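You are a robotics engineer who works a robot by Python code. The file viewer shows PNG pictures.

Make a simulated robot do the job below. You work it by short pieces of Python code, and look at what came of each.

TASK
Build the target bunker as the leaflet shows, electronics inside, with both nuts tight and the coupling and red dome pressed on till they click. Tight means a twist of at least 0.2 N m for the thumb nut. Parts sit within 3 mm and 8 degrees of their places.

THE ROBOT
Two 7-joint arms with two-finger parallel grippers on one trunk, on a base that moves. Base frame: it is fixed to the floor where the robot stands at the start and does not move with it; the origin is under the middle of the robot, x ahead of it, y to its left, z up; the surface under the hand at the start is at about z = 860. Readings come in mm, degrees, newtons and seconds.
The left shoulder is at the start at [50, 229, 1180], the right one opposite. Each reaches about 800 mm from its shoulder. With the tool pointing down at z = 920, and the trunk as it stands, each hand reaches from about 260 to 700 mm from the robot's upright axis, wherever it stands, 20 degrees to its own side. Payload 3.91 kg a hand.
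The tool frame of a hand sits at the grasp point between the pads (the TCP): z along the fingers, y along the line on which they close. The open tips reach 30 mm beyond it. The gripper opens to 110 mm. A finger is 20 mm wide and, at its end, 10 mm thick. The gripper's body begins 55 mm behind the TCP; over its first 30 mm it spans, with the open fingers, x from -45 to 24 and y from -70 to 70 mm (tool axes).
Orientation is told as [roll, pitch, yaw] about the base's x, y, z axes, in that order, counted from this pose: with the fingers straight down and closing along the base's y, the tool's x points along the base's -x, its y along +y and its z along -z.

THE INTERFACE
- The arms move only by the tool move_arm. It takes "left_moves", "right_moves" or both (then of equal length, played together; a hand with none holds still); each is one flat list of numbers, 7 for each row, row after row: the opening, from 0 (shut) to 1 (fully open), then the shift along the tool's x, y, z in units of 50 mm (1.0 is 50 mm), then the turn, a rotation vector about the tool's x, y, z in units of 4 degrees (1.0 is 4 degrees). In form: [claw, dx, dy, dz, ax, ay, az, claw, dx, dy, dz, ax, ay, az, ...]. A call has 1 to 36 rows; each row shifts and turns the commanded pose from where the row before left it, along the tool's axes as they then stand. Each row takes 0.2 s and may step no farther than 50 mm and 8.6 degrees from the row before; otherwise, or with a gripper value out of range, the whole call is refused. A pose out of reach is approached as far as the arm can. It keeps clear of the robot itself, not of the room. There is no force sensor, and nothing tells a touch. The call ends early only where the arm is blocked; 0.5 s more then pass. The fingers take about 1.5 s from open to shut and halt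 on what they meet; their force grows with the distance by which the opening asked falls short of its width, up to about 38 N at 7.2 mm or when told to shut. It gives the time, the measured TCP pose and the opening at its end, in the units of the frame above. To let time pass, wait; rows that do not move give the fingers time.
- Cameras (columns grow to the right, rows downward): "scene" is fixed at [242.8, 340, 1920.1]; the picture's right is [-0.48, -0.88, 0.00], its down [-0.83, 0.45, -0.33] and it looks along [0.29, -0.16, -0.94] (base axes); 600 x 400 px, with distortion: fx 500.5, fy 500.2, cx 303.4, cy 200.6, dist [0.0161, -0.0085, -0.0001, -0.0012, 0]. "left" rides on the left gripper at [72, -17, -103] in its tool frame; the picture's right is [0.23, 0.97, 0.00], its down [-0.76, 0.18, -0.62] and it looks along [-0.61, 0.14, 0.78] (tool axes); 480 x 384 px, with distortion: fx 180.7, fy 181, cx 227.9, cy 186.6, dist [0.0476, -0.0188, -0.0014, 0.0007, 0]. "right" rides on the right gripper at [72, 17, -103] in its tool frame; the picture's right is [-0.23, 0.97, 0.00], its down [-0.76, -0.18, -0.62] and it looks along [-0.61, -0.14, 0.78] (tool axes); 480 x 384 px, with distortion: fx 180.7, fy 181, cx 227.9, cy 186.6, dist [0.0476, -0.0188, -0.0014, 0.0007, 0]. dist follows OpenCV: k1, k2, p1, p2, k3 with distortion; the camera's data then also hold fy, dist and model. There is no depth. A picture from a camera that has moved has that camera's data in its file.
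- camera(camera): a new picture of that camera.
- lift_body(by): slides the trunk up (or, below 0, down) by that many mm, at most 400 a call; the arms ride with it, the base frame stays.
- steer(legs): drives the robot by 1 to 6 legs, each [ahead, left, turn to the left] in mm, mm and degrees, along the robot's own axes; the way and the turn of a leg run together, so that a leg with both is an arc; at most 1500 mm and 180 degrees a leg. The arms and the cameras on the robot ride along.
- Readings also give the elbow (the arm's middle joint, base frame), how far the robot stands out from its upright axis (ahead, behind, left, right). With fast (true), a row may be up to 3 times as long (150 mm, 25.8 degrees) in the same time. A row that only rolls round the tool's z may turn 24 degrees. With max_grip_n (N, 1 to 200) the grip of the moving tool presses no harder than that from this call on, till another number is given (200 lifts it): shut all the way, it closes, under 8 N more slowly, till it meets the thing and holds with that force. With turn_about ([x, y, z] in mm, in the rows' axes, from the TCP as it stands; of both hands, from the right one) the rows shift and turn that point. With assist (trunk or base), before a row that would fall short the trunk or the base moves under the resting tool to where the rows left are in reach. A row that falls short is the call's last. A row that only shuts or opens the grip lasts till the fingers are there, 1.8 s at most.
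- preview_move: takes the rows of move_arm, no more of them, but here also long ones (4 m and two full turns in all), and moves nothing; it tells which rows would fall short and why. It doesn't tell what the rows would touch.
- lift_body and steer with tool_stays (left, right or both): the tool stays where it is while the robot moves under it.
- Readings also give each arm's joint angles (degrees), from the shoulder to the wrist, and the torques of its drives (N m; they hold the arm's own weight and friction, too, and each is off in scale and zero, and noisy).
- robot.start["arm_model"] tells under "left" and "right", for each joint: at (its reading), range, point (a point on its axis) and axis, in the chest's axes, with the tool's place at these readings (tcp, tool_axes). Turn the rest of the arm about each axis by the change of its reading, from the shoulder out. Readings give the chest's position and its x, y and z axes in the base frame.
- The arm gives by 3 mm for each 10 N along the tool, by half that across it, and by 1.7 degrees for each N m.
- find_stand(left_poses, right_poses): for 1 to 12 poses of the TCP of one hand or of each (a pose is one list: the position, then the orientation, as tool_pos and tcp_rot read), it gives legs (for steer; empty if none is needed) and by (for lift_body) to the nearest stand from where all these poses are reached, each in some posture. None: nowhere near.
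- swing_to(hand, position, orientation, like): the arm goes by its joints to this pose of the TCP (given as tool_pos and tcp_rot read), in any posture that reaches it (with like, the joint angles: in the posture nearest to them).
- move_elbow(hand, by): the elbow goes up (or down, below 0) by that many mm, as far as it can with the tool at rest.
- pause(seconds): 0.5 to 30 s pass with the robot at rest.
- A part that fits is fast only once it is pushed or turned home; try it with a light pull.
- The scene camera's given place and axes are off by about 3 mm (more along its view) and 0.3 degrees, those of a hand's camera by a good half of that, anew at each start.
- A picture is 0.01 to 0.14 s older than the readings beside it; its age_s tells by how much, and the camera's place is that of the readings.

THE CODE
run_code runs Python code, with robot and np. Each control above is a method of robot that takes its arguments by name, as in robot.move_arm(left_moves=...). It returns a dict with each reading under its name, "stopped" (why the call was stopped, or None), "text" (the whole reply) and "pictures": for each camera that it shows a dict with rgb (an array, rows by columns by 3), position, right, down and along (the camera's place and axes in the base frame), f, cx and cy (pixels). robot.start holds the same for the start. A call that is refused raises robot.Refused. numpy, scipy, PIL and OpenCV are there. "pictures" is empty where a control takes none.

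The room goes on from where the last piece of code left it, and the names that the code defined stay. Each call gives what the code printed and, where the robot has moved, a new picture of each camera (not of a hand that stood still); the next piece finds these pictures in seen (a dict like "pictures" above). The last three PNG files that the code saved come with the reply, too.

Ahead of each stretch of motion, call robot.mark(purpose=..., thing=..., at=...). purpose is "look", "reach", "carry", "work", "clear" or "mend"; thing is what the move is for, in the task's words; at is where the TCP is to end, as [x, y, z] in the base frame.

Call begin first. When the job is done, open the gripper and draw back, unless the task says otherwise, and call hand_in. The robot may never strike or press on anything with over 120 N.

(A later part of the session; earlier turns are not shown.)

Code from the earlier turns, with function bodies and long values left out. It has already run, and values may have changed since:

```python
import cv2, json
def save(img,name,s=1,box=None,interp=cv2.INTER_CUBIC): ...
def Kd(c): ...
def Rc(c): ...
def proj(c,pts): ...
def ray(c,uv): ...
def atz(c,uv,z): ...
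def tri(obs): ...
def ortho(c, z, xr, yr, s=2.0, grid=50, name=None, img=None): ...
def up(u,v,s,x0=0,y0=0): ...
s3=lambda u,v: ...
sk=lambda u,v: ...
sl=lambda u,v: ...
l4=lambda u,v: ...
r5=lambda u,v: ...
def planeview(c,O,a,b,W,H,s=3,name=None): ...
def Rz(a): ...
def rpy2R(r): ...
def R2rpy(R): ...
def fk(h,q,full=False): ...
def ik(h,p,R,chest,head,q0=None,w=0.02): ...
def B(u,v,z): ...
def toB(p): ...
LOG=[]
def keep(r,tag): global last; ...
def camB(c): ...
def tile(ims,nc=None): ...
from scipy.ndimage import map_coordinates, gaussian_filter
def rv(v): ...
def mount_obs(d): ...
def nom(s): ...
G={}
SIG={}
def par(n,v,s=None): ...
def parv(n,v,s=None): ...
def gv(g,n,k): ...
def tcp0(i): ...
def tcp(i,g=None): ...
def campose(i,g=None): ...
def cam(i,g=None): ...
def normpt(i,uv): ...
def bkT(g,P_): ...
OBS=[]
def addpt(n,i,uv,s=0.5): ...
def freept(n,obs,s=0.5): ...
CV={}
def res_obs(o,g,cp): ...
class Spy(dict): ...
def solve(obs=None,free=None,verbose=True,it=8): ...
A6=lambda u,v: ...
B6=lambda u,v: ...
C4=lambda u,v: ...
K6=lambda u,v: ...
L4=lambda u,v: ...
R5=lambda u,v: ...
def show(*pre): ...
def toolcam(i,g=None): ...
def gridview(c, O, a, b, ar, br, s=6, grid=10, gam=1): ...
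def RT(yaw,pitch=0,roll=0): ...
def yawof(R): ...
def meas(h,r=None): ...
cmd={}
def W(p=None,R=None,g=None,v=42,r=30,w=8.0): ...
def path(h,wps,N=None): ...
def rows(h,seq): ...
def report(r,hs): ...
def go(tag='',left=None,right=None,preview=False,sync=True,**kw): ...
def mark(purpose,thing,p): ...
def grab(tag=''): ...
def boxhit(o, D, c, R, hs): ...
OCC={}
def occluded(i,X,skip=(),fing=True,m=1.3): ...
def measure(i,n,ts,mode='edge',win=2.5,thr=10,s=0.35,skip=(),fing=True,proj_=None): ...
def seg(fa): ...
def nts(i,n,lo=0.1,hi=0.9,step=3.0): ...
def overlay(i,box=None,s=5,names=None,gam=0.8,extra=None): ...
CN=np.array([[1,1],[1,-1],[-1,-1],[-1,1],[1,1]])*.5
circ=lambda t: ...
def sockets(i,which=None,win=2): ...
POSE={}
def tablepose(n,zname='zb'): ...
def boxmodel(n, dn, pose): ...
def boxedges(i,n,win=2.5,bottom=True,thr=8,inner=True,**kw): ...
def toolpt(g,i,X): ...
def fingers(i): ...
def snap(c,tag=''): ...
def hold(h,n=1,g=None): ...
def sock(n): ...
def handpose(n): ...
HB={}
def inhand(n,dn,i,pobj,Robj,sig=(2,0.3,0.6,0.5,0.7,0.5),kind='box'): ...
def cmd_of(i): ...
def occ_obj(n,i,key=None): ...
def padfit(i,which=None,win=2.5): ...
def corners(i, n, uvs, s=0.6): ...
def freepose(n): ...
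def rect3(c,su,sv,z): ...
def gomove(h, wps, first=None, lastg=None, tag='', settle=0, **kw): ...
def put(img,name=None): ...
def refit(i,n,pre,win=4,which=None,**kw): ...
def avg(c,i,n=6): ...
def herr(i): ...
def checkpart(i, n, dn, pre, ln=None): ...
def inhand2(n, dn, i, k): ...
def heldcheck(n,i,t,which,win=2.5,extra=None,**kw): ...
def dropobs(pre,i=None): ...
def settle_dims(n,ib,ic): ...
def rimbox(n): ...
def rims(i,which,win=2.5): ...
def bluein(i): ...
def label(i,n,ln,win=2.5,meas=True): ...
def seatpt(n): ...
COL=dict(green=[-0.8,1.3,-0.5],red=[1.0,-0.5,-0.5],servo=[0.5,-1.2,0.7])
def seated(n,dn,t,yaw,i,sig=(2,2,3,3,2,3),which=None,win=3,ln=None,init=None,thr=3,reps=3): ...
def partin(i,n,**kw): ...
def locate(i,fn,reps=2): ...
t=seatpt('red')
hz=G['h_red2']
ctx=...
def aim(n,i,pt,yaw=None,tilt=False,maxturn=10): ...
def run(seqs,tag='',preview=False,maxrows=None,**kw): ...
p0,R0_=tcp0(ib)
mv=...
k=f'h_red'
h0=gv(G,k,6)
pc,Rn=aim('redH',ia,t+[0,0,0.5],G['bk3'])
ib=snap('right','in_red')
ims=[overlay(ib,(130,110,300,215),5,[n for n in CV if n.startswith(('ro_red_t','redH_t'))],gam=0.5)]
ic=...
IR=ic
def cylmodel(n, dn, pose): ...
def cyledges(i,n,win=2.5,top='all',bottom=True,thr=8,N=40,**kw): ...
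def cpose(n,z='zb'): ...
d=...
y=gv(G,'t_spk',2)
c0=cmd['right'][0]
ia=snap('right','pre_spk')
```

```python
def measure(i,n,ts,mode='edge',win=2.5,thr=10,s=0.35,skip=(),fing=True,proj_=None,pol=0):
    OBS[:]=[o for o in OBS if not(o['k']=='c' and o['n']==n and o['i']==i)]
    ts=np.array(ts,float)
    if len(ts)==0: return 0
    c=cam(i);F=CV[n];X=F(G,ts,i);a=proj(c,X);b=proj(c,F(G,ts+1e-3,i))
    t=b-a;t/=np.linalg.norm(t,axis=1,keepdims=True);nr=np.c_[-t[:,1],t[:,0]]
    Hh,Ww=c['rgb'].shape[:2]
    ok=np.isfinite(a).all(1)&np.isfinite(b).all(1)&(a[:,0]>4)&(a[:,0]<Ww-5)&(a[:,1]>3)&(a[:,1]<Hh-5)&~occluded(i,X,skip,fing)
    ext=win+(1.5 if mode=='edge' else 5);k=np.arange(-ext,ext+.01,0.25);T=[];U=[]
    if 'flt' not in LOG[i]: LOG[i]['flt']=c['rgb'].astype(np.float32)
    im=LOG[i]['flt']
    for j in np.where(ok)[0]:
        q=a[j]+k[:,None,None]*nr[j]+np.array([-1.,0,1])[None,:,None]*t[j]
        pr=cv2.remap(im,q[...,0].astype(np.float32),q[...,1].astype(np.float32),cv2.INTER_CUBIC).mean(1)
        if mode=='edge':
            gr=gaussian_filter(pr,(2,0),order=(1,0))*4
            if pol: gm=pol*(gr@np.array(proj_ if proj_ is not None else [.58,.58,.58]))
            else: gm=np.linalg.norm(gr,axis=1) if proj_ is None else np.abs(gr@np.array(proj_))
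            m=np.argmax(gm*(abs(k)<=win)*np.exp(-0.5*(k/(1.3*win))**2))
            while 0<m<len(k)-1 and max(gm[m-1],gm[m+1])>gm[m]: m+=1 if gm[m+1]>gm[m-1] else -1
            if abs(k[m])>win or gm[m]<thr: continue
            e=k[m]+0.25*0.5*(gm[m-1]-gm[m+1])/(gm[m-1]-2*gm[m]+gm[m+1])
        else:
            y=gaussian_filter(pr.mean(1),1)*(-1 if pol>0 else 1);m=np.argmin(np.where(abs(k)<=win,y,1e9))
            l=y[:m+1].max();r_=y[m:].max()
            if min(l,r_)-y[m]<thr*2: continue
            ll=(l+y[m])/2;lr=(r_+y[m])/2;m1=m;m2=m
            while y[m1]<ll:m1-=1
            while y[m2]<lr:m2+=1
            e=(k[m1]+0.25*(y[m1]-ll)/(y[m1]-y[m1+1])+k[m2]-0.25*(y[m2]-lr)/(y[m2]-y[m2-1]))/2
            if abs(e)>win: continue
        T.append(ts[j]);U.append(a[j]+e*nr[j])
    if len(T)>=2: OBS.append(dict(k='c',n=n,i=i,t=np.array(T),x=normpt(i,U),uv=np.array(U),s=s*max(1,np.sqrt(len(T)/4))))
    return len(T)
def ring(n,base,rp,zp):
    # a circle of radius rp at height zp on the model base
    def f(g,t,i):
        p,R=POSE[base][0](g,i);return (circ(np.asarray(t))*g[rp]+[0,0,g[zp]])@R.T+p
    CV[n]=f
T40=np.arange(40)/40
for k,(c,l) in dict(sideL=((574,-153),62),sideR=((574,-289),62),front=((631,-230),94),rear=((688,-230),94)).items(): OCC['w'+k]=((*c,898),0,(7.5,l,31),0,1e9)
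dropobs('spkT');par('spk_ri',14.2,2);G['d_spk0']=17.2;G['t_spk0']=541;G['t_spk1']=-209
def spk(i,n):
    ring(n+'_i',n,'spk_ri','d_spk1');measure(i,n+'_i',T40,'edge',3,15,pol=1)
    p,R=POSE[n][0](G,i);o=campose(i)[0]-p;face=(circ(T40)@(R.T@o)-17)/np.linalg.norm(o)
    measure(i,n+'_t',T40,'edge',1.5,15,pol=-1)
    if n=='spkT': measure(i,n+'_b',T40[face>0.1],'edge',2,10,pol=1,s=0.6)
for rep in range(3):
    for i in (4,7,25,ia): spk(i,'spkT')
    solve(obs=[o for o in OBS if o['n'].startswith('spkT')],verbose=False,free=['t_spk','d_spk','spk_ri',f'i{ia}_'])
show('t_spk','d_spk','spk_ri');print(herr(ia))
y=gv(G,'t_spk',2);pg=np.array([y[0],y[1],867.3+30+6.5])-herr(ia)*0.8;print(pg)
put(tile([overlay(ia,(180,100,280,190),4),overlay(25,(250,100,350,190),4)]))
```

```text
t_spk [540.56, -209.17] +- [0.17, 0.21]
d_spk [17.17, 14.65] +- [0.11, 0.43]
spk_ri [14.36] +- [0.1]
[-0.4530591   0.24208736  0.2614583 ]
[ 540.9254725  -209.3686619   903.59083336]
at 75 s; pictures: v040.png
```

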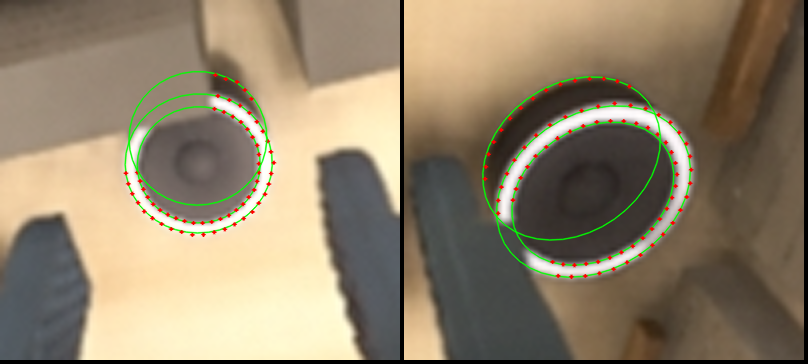

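```python
mark('reach','speaker',pg)
r=gomove('right',[W(pg,180,46,v=20)],maxrows=5)
ib=snap('right','at_spk');spk(ib,'spkT');rs=solve(obs=[o for o in OBS if o['i']==ib],verbose=False,free=[f'i{ib}_']) if any(o['i']==ib for o in OBS) else [[]]
print(herr(ib),[len(x) for x in rs]);ims=[overlay(ib,(180,100,280,200),4,['spkT_t'])]
if sum(len(x) for x in rs)>8:
    r=gomove('right',None,first=0)
    if 31<r['right_grip_width']<36:
        p,R=tcp(ib);e=R.T@(np.r_[y,G['zb']]-p);print(e)
        HB['h_spk']=np.diag([-1.,1,-1]);parv('h_spk',[e[0],-0.3,e[2],0,0,0],[1.5,0.5,0.6,1,1.5,0.1]);cylmodel('spkH','d_spk',handpose('h_spk'))
        t=seatpt('ring');c0=cmd['right'][0]
        mark('carry','speaker',[t[0],t[1],t[2]+e[2]])
        r=go('over_spk',right=[W(c0+[0,0,100],r=45),W([t[0],t[1],1003],r=40),W([t[0],t[1]-0.7,t[2]+e[2]+12],v=30)],maxrows=14)
        ia=snap('right','over_spk')
        boxmodel('redI','d_red',freepose(f'z_red_{IR}_'))
        ctx=lambda i:(partin(i,'blue'),partin(i,'green'),partin(i,'yellow'),partin(i,'black'),rims(i,['yellow']))
        locate(ia,ctx)
        for rep in range(2): spk(ia,'spkH');solve(obs=[o for o in OBS if o['i']==ia],verbose=False,free=['h_spk'])
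        show('h_spk');print(POSE['spkH'][0](G,ia)[0]-t)
        ims.append(overlay(ia,(60,40,330,215),5,['rim_ring'],gam=0.6))
put(tile(ims[::-1]))
```

```text
right at [ 539.4 -208.8  904.9] [ 1.000e-01 -3.000e-01  1.797e+02] err [-1.5  0.6  1.3] [-0.1  0.3 -0.3] grip 46.5 
    q [103.6, 50.7, -124.3, 102.5, -86.2, 65.4, 48.7] tq [10.67, -1.84, 5.42, -0.64, -0.12, -0.15, 0.12]
t 76.6 stopped None chest z 1180.7
rows 4 pics []
[-0.54398261 -0.09994868  0.23767817] [25, 21, 4]
right at [ 539.3 -208.7  904.5] [ 1.000e-01 -3.000e-01  1.797e+02] err [-1.6  0.6  0.9] [-0.1  0.3 -0.3] grip 31.8 
    q [103.6, 50.7, -124.3, 102.6, -86.2, 65.4, 48.7] tq [11.3, -1.96, 5.58, -1.25, -0.07, -0.02, 0.06]
t 77.8 stopped None chest z 1180.7
rows 1 pics []
[ 0.30233316 -0.33711307 36.60237405]
right at [549.    3.5 933. ] [ 1.000e-01 -3.000e-01  1.797e+02] err [-0.8 -0.3  0.6] [-0.1  0.3 -0.3] grip 31.8 
    q [102.7, 17.8, -116.9, 92.4, -77.8, 67.2, 69.5] tq [13.79, -0.2, 5.61, -1.6, -0.07, -0.04, 0.05]
t 80.5 stopped None chest z 1178.9
rows 11 pics []
hand err [-0.21  0.99  0.91] sd [0.12, 0.13, 0.21]
h_spk [0.07, -0.16, 36.51, 0.07, -0.06, -0.0] +- [0.44, 0.24, 0.52, 0.81, 0.89, 0.1]
[-0.26795045  0.26975669 13.00054426]
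at 80 s; pictures: scene, right, v041.png
```

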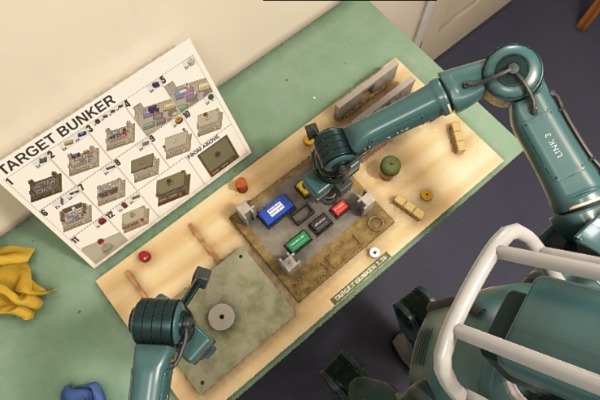

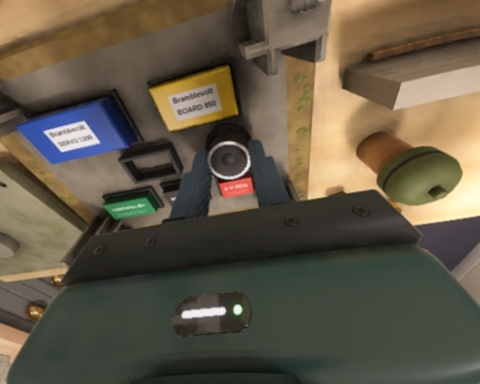

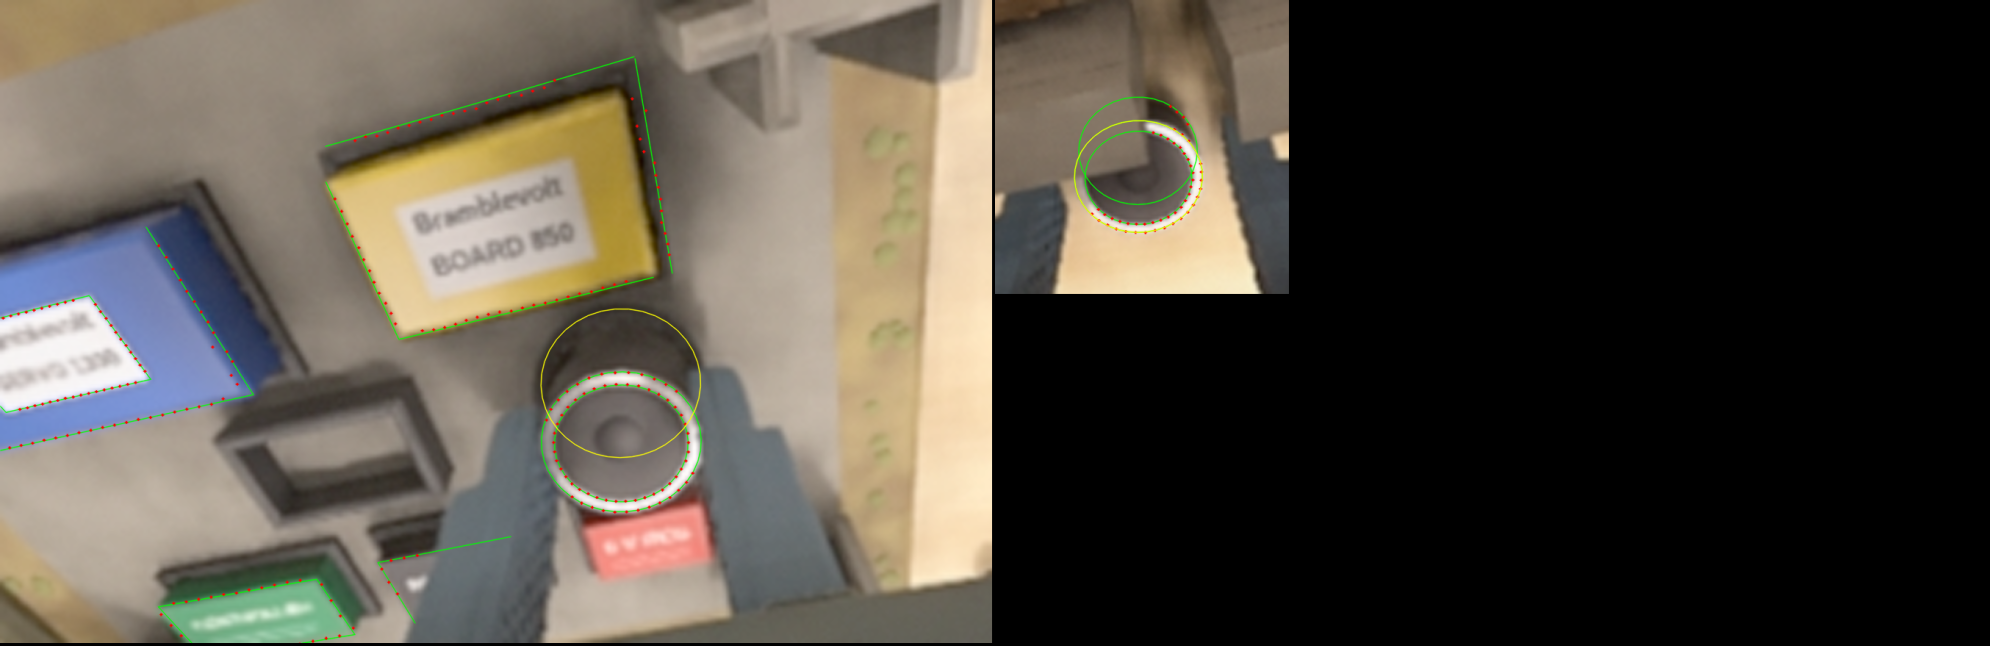

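```python
pc,Rn=aim('spkH',ia,t+[0,0,0.3]);print(pc-cmd['right'][0])
mark('carry','speaker',pc)
r=gomove('right',[W(pc+[0,0,7],Rn,v=6,r=2),W(pc,v=4)],maxrows=6)
ib=snap('right','in_spk')
locate(ib,ctx);d=POSE['spkH'][0](G,ib)[0]-t;print(d)
ims=[overlay(ib,(170,100,300,215),5,['rim_ring','spkH_t'],gam=0.5)]
if np.abs(d[:2]).max()<1.2 and d[2]<2.5:
    mark('clear','speaker',cmd['right'][0])
    r=gomove('right',None,first=44);ic=snap('right','rel_spk');locate(ic,ctx)
    parv('z_spk',[*t,0,0,0],[2,2,2,2,2,0.1]);cylmodel('spkI','d_spk',freepose('z_spk'))
    for rep in range(2): spk(ic,'spkI');solve(obs=[o for o in OBS if o['i']==ic],verbose=False,free=['z_spk'])
    print(gv(G,'z_spk',6)-[*t,0,0,0]);ims.append(overlay(ic,(170,100,300,215),5,gam=0.5))
put(tile(ims))
ims=[overlay(46,(315,75,425,145),6),overlay(33,(370,140,480,240),5),overlay(4,(70,145,130,185),10),overlay(1,(185,180,230,220),10),overlay(6,(415,90,460,130),10)]
put(tile(ims,3))
```

```text
[  0.26795045  -0.26975669 -12.70054426]
right at [550.2   3.9 919.8] [ 1.000e-01 -3.000e-01  1.797e+02] err [0.2 0.3 0.1] [-0.1  0.3 -0.3] grip 31.8 
    q [101.3, 17.5, -117.6, 91.9, -78.9, 66.1, 69.6] tq [13.41, 0.05, 5.56, -1.56, -0.16, -0.12, 0.02]
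t 81.8 stopped None chest z 1178.8
rows 5 pics []
hand err [-0.43  0.94  0.71] sd [0.11, 0.13, 0.19]
[-0.21578402 -0.05038507  0.101192  ]
right at [550.3   3.9 919.7] [ 1.000e-01 -3.000e-01  1.797e+02] err [ 0.3  0.3 -0. ] [-0.1  0.3 -0.3] grip 43.9 
    q [101.3, 17.5, -117.6, 91.9, -78.9, 66.1, 69.6] tq [13.1, -0.24, 5.71, -1.53, -0.06, 0.02, 0.07]
t 82.4 stopped None chest z 1178.9
rows 1 pics []
hand err [-0.31  0.75  0.99] sd [0.11, 0.14, 0.21]
[-2.07606420e-02 -3.10043396e-01  5.26289544e-01 -4.26938557e-02
  2.38487664e-01  9.31491816e-06]
at 82 s; pictures: scene, right, v042.png, v043.png
```

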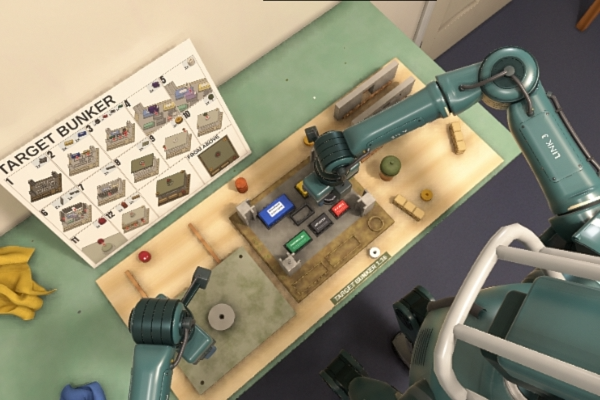

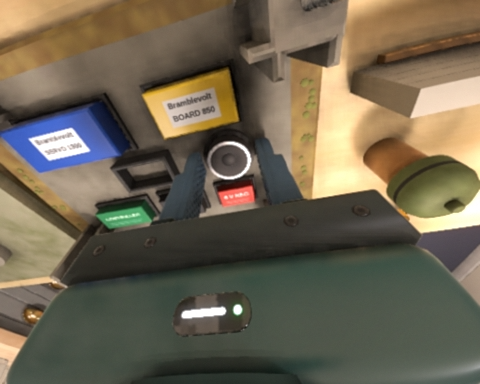

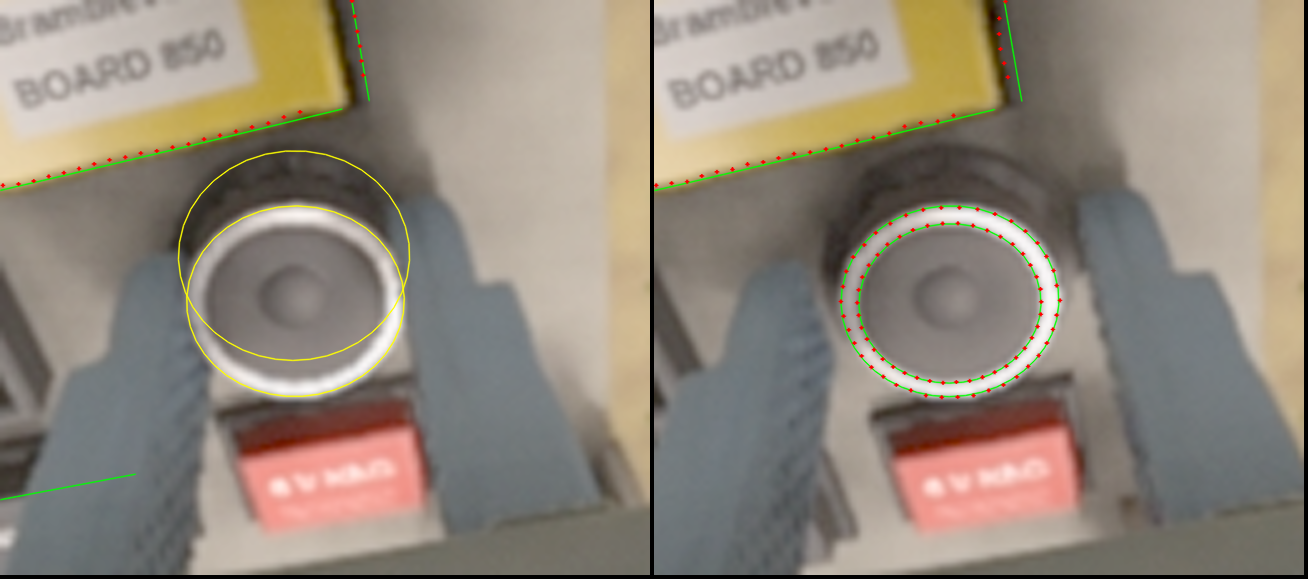

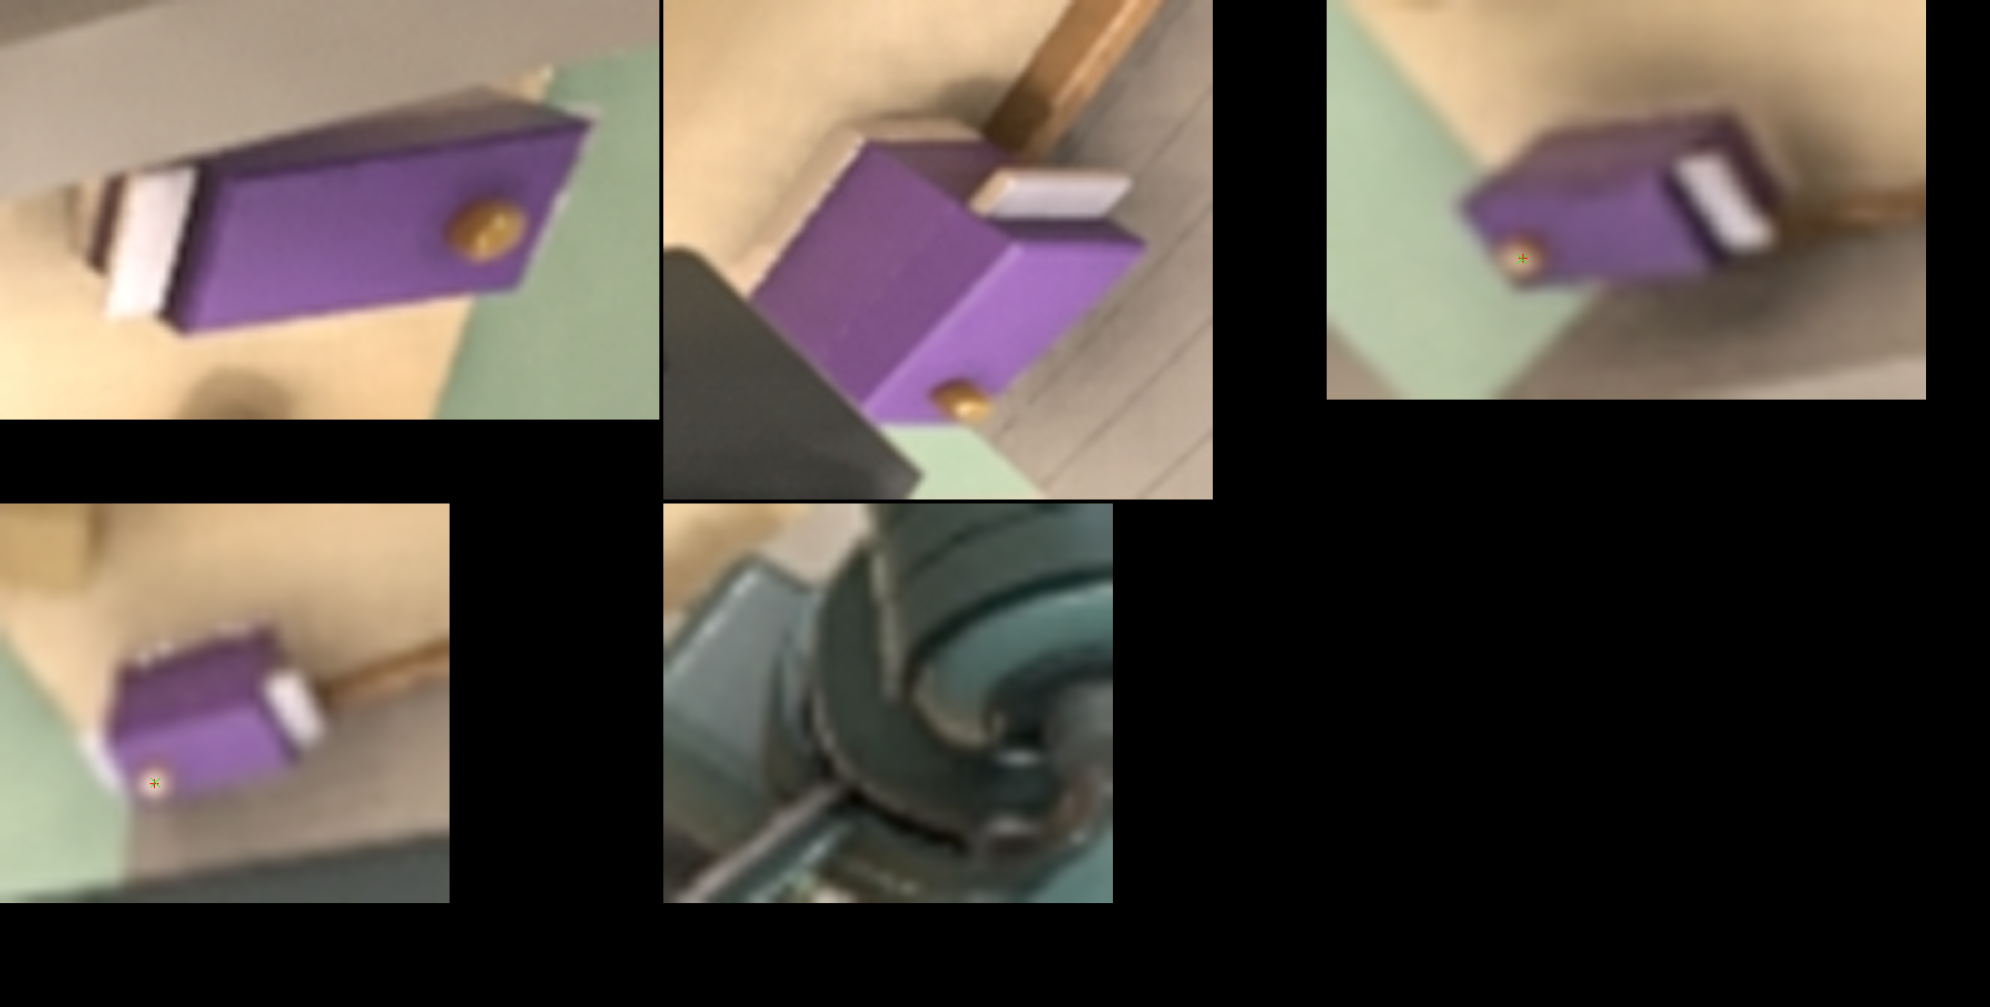

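```python
parv('d_servo',[20,40,36],[1,1.5,4]);parv('t_servo',[544,-320,0]);boxmodel('servoT','d_servo',tablepose('t_servo'))
corners(46,'servoT',[up(u,v,6,315,75) for u,v in [(222,182),(592,122),(517,290),(185,336)]])
corners(33,'servoT',[up(u-663,v,5,370,140) for u,v in [(1014,243),(1144,243),(968,425)]])
ob=lambda pre:[o for o in OBS if o['n'].startswith(pre)]
solve(obs=ob('servoT'),verbose=False,free=['d_servo','t_servo'])
for rep in range(2):
    for i in (0,1,4,33,46): boxedges(i,'servoT',2,bottom=False,skip_=None) if False else boxedges(i,'servoT',2,bottom=False,thr=4,proj_=COL['servo'])
    solve(obs=ob('servoT'),verbose=False,free=['d_servo','t_servo','i46_','i33_'][:2])
show('d_servo','t_servo')
for nm,o in dict(tabA=[(46,up(130,175,6,315,75)),(33,up(1131-663,178,5,370,140))],tabB=[(46,up(105,318,6,315,75)),(33,up(1003-663,175,5,370,140))],
   shaft=[(46,up(493,230,6,315,75)),(33,up(968-663,405,5,370,140)),(1,up(502,1040,5,100,0))]).items():
    X,e=tri([(cam(i),uv) for i,uv in o]);print(nm,X.round(1),e)
# servo socket
parv('s_servo',[0.6,11.5,25,45],[2,2,2,2]);par('ssh',16,4)
def sspts(g,loc):
    s=gv(g,'s_servo',4);return bkT(g,np.c_[s[:2]+loc[:,:2]*(s[2:]+3),loc[:,2]*g['ssh']])
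for k in range(4):
    CV[f'ss_t{k}']=seg(lambda g,i,k=k:sspts(g,np.c_[CN[k:k+2],[1,1]]));CV[f'ss_b{k}']=seg(lambda g,i,k=k:sspts(g,np.c_[CN[k:k+2],[0,0]]));CV[f'ss_v{k}']=seg(lambda g,i,k=k:sspts(g,np.c_[CN[[k,k]],[0,1]]))
nm=[n for n in CV if n.startswith('ss_')]
put(tile([overlay(46,(315,75,425,145),4),overlay(33,(370,140,480,240),4),overlay(12,(255,70,345,170),5,nm,0.55),overlay(22,(140,0,230,110),5,nm,0.55),overlay(35,(240,70,320,170),5,nm,0.55),overlay(44,(70,85,175,165),5,nm,0.55)],3))
```

```text
d_servo [20.25, 40.75, 33.82] +- [0.39, 0.21, 0.3]
t_servo [544.76, -321.86, -5.67] +- [0.13, 0.23, 0.53]
tabA [ 556.4 -295.4  894.7] [0.49, 0.49]
tabB [ 538.  -294.4  894.2] [0.1, 0.1]
shaft [ 544.2 -331.6  906.3] [0.24, 0.16, 0.33]
at 82 s; pictures: v044.png
```

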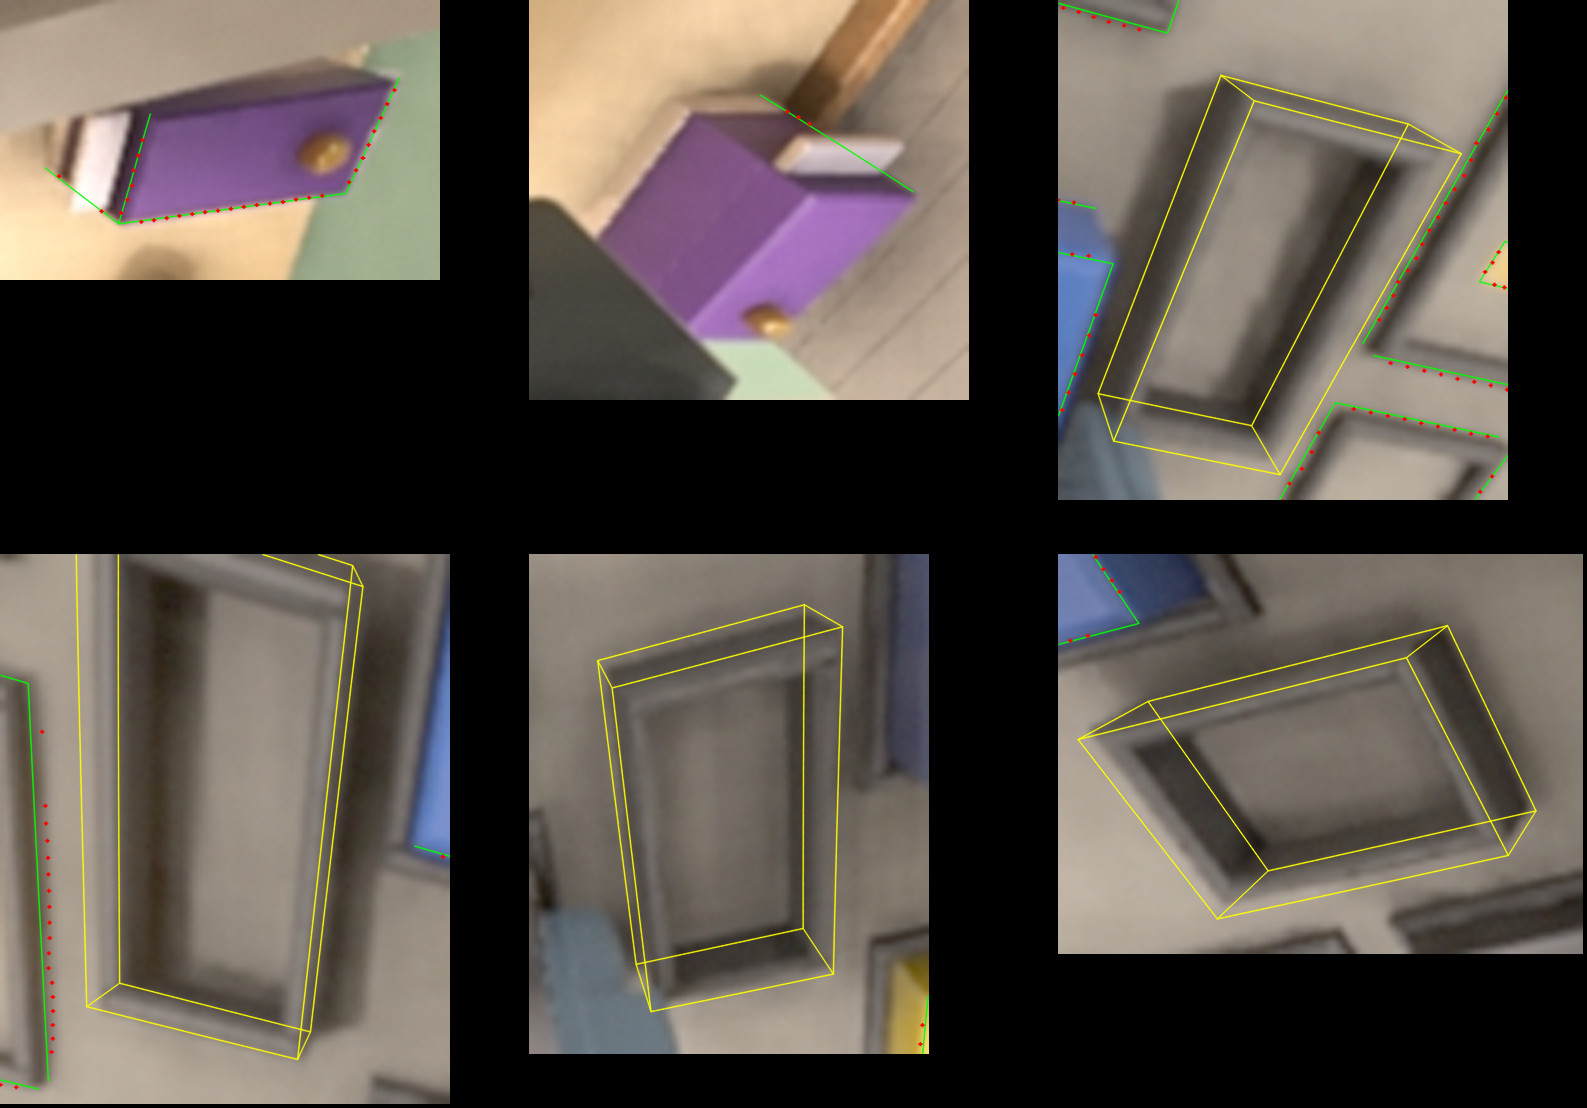

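```python
G['ssh']=14;G['s_servo0']=1.2;o_=OCC.pop('servosock')
def ssfit(i,win=2.5):
    s=gv(G,'s_servo',4);o=campose(i)[0]-sock('servo');d=s[2:]+3
    vis=[o[0]>d[0]/2,o[1]<-d[1]/2,o[0]<-d[0]/2,o[1]>d[1]/2]
    for k in range(4):
        if not vis[k]: measure(i,f'ss_t{k}',nts(i,f'ss_t{k}'),'edge',win,6,s=0.5,pol=-1)
        if vis[k]!=vis[k-1]: measure(i,f'ss_v{k}',nts(i,f'ss_v{k}',.2,.8),'edge',win,6,s=0.5)
for rep in range(3):
    for i in (1,2,10,11,12,22,23,34,35,40,44,ia,ic): ssfit(i,3 if rep==0 else 2)
    solve(obs=ob('ss_'),verbose=False,free=['s_servo','ssh'])
show('s_servo','ssh');print(sock('servo'))
y=gv(G,'t_servo',3);c0=cmd['right'][0];mark('reach','servo',[y[0],y[1],925.5])
r=go('pre_servo',right=[W(c0+[0,0,85],180,46,r=35),W([y[0],y[1],1005],175,56,r=40),W([y[0],y[1],955],v=30)],maxrows=16)
ia=snap('right','pre_servo')
for rep in range(2):
    boxedges(ia,'servoT',3,bottom=False,thr=4,proj_=COL['servo']);solve(obs=ob('servoT'),verbose=False,free=['d_servo','t_servo',f'i{ia}_'])
show('d_servo','t_servo');print(herr(ia))
put(tile([overlay(ia,(160,80,300,190),5,[n for n in CV if n.startswith('servoT_t')]),overlay(12,(255,70,345,170),5,nm,0.55),overlay(44,(70,85,175,165),5,nm,0.55)],3))
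```

```text
s_servo [1.53, 10.87, 24.35, 44.69] +- [0.06, 0.05, 0.11, 0.13]
ssh [14.15] +- [0.15]
[551.41636411  76.76402182 881.71030084]
right at [ 543.5 -321.9  955. ] [-1.000e-01 -1.000e-01  1.751e+02] err [-1.3 -0.   0. ] [0.11 0.09 0.1 ] grip 56.0 
    q [110.8, 64.7, -123.5, 96.9, -82.7, 74.8, 33.5] tq [10.22, -3.93, 5.93, -1.2, -0.13, -0.04, 0.12]
t 85.2 stopped None chest z 1180.4
rows 12 pics []
d_servo [20.08, 40.51, 34.04] +- [0.25, 0.18, 0.24]
t_servo [544.75, -321.69, -5.71] +- [0.12, 0.17, 0.44]
[-0.04774112 -0.44836256 -0.1799847 ]
at 85 s; pictures: scene, right, v045.png
```

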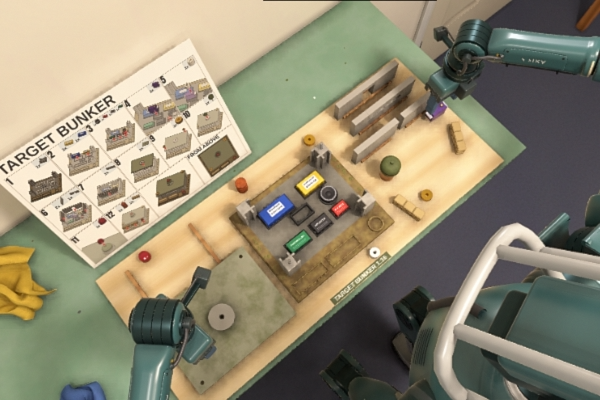

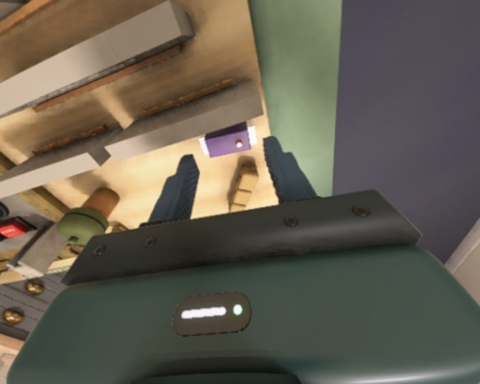

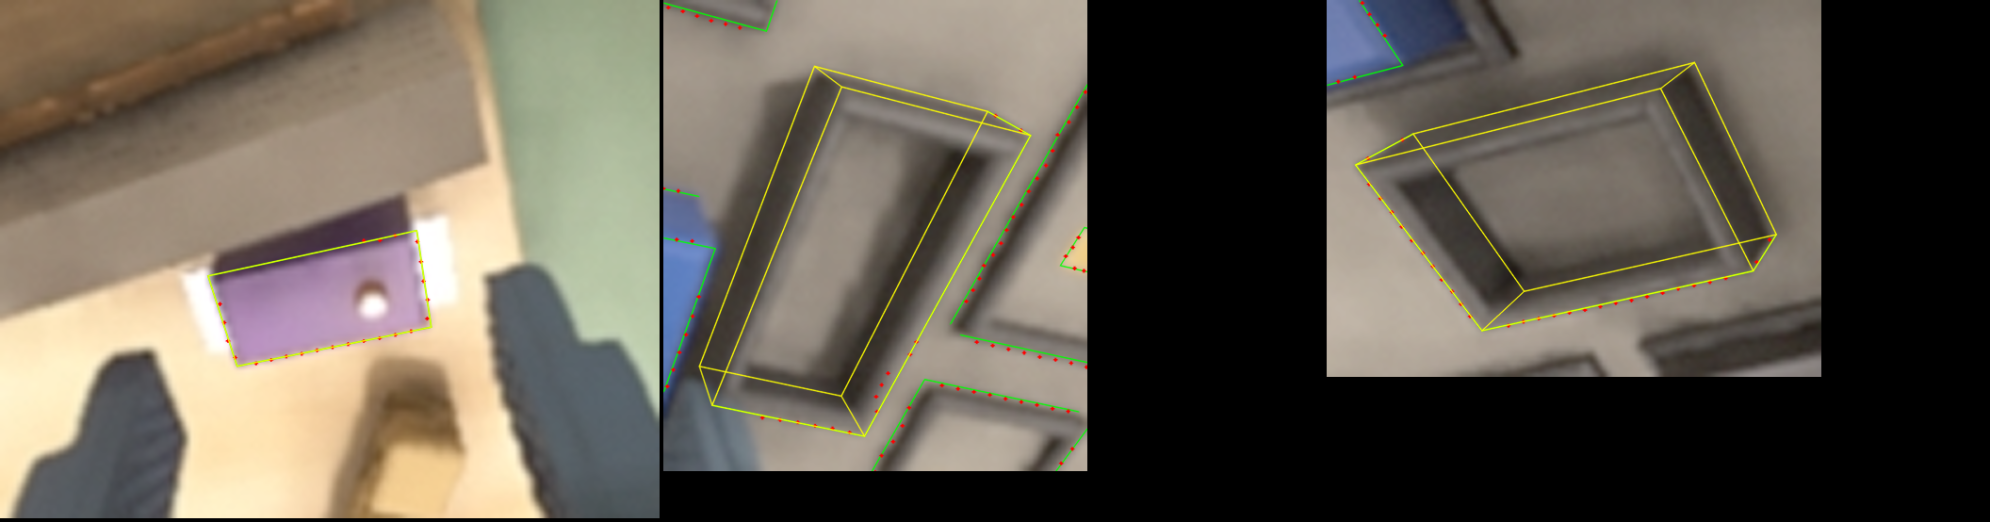

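```python
y=gv(G,'t_servo',3);pg=np.array([y[0],y[1],925.4])-herr(ia)*0.8
mark('reach','servo',pg)
r=gomove('right',[W(pg,180+y[2],52,v=18)],maxrows=5)
ib=snap('right','at_servo');boxedges(ib,'servoT',3,bottom=False,thr=4,proj_=COL['servo']);rs=solve(obs=[o for o in OBS if o['i']==ib],verbose=False,free=[f'i{ib}_'])
print(herr(ib),[len(x) for x in rs],np.median(abs(np.concatenate(rs))));ims=[overlay(ib,(170,100,300,210),4)]
if sum(len(x) for x in rs)>15:
    r=gomove('right',None,first=0,max_grip_n=28);ic=snap('right','grip_servo');ims.append(overlay(ic,(170,100,300,210),4,[n for n in CV if n.startswith('servoT_t')]))
    if 37<r['right_grip_width']<42:
        for k in range(6): G[f'i{ic}_{k}']=G[f'i{ib}_{k}']
        inhand2('servo','d_servo',ic,'t_servo');G['h_servo1']=-0.2;SIG['h_servo1']=(-0.2,0.3)
        t=seatpt('servo');c0=cmd['right'][0];hz=G['h_servo2']
        mark('carry','servo',[t[0],t[1],t[2]+hz])
        r=go('over_servo',right=[W(c0+[0,0,100],175,r=30),W([t[0],t[1],1026],179.75,r=40),W([t[0],t[1]-0.8,t[2]+hz+19],v=30)],maxrows=18)
        ia=snap('right','over_servo');occ_obj('servoH',ia)
        ctx=lambda i:(partin(i,'blue'),partin(i,'green'),partin(i,'yellow'),spk(i,'spkI'),ssfit(i))
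        locate(ia,ctx)
        for rep in range(2): boxedges(ia,'servoH',2.5,bottom=False,thr=4,proj_=COL['servo']);solve(obs=[o for o in OBS if o['i']==ia],verbose=False,free=['h_servo'])
        show('h_servo');print(POSE['servoH'][0](G,ia)[0]-t,POSE['servoH'][0](G,ia)[1].round(3))
        put(overlay(ia,(130,30,380,215),5,nm+[n for n in CV if n.startswith('servoH_b')],gam=0.6))
put(tile(ims))
```

```text
right at [ 545.3 -321.3  926.9] [-1.00e-01 -0.00e+00  1.74e+02] err [0.5 0.1 1.4] [ 0.1  -0.01 -0.29] grip 52.1 
    q [104.9, 64.5, -121.4, 95.8, -85.0, 71.5, 34.7] tq [9.06, -1.78, 4.73, -0.98, -0.14, 0.06, 0.0]
t 86.5 stopped None chest z 1180.6
rows 3 pics []
[ 0.65603266 -1.4000059   2.08477229] [6, 12, 3] 0.29048755474310134
right at [ 545.1 -320.8  927.2] [-1.00e-01 -0.00e+00  1.74e+02] err [0.3 0.5 1.7] [ 0.1  -0.01 -0.29] grip 39.0 
    q [104.9, 64.4, -121.4, 95.9, -85.1, 71.6, 34.9] tq [8.78, -1.91, 4.51, -1.15, -0.28, 0.01, 0.01]
t 87.5 stopped None chest z 1180.6
rows 1 pics []
in hand [-0.24 -0.7  60.39] [-0.06 -0.08 -0.27]
right at [552.2  75.7 964.3] [-2.000e-01 -1.000e-01  1.793e+02] err [ 0.8 -0.2  1.1] [ 0.2   0.1  -0.45] grip 39.0 
    q [101.8, 7.5, -110.3, 83.5, -75.6, 73.2, 72.5] tq [13.65, -0.28, 5.74, -1.93, -0.03, -0.03, 0.05]
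t 91.0 stopped None chest z 1180.0
rows 15 pics []
hand err [0.11 0.24 1.14] sd [0.11, 0.13, 0.16]
h_servo [-1.69, -0.04, 60.6, -0.05, -0.5, 0.11] +- [0.42, 0.18, 0.49, 0.45, 0.58, 0.62]
[-1.650338   -0.28287626 19.92740963] [[ 1.     0.015  0.01 ]
 [-0.015  1.    -0.003]
 [-0.01   0.003  1.   ]]
at 91 s; pictures: scene, right, v046.png, v047.png
```

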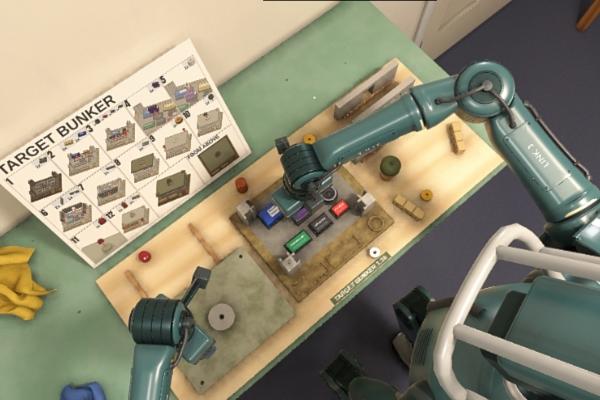

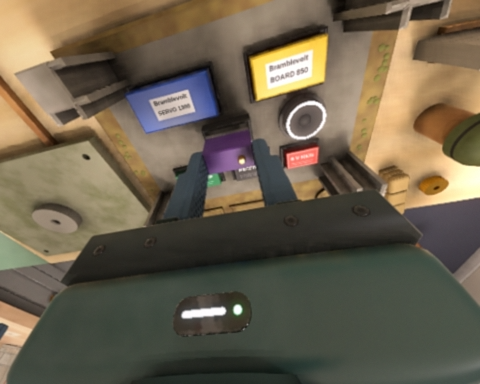

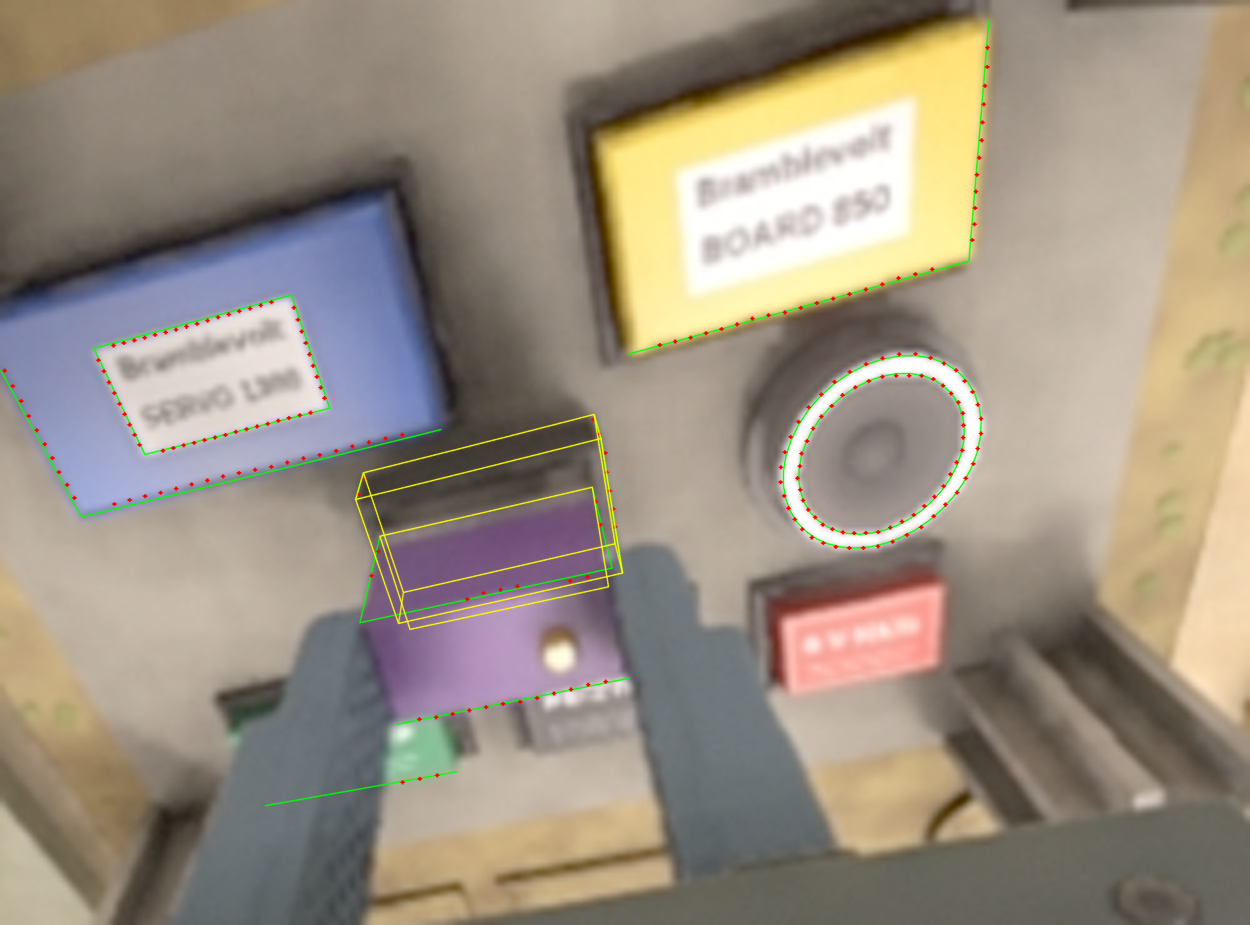

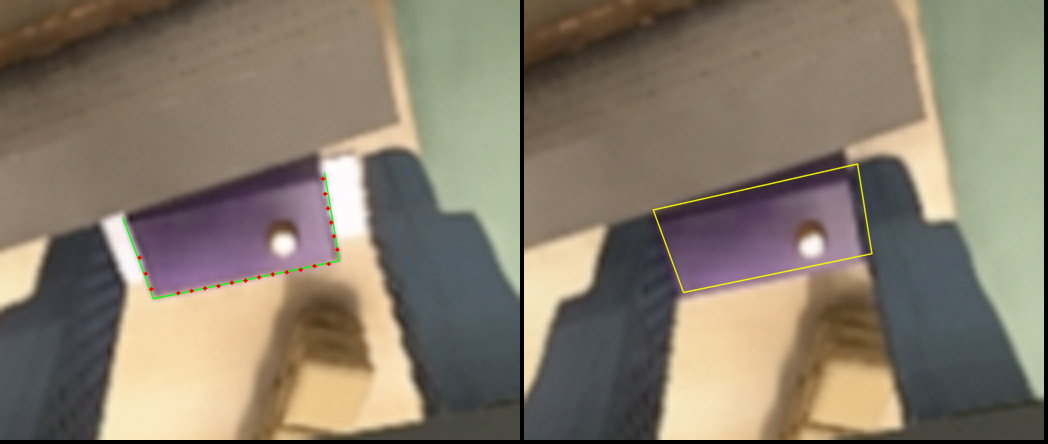

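```python
pc,Rn=aim('servoH',ia,t+[0,0,0.0],G['bk3']);print(pc-cmd['right'][0],yawof(Rn))
mark('carry','servo',pc)
r=gomove('right',[W(pc+[0,0,14],Rn,v=6,r=2),W(pc,v=5)],maxrows=7)
ib=snap('right','in_servo');occ_obj('servoH',ib)
locate(ib,ctx);h0=gv(G,'h_servo',6)
for rep in range(2): boxedges(ib,'servoH',2.5,bottom=False,thr=4,proj_=COL['servo']);solve(obs=[o for o in OBS if o['i']==ib],verbose=False,free=['h_servo'])
print(gv(G,'h_servo',6)-h0);d=POSE['servoH'][0](G,ib)[0]-t;print(d)
ims=[overlay(ib,(170,100,300,215),5,nm,gam=0.5)]
if np.abs(d[:2]).max()<1.2 and d[2]<2.0:
    mark('clear','servo',cmd['right'][0])
    r=gomove('right',None,first=50);ic=snap('right','rel_servo');locate(ic,ctx)
    seated('servo','d_servo',t,G['bk3'],ic,win=2.5);ims.append(overlay(ic,(170,100,300,215),5,gam=0.5))
put(tile(ims))
```

```text
[  1.65309142   0.3013416  -19.92740963] -179.6511564825306
right at [552.2  77.3 944.3] [   0.    -0.5 -180. ] err [-0.9  1.   1. ] [-0.    0.5  -0.35] grip 39.0 
    q [99.6, 6.8, -111.3, 82.1, -76.7, 71.9, 71.3] tq [14.12, 0.43, 5.58, -2.8, -0.7, -0.49, -0.01]
t 92.5 stopped None chest z 1180.0
rows 6 pics []
hand err [-0.41  0.76  0.69] sd [0.09, 0.1, 0.13]
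[ 0.25877049 -0.16424629 -0.79994636 -0.0482567  -0.36191315  0.10454466]
[-0.67092585  0.48861754  0.36456715]
right at [553.3  77.2 944.2] [   0.    -0.5 -180. ] err [0.2 1.  0.9] [-0.    0.5  -0.35] grip 49.8 
    q [99.5, 6.7, -111.3, 81.7, -76.6, 72.0, 71.1] tq [13.81, 0.12, 5.45, -1.32, -0.1, -0.1, 0.09]
t 93.0 stopped None chest z 1180.0
rows 1 pics []
hand err [1.25 1.06 0.72] sd [0.09, 0.1, 0.13]
servo off its place by [-1.76 -0.08 -0.07  0.37  1.89  0.03] hand err [1.25 1.06 0.73]
at 93 s; pictures: scene, right, v048.png
```

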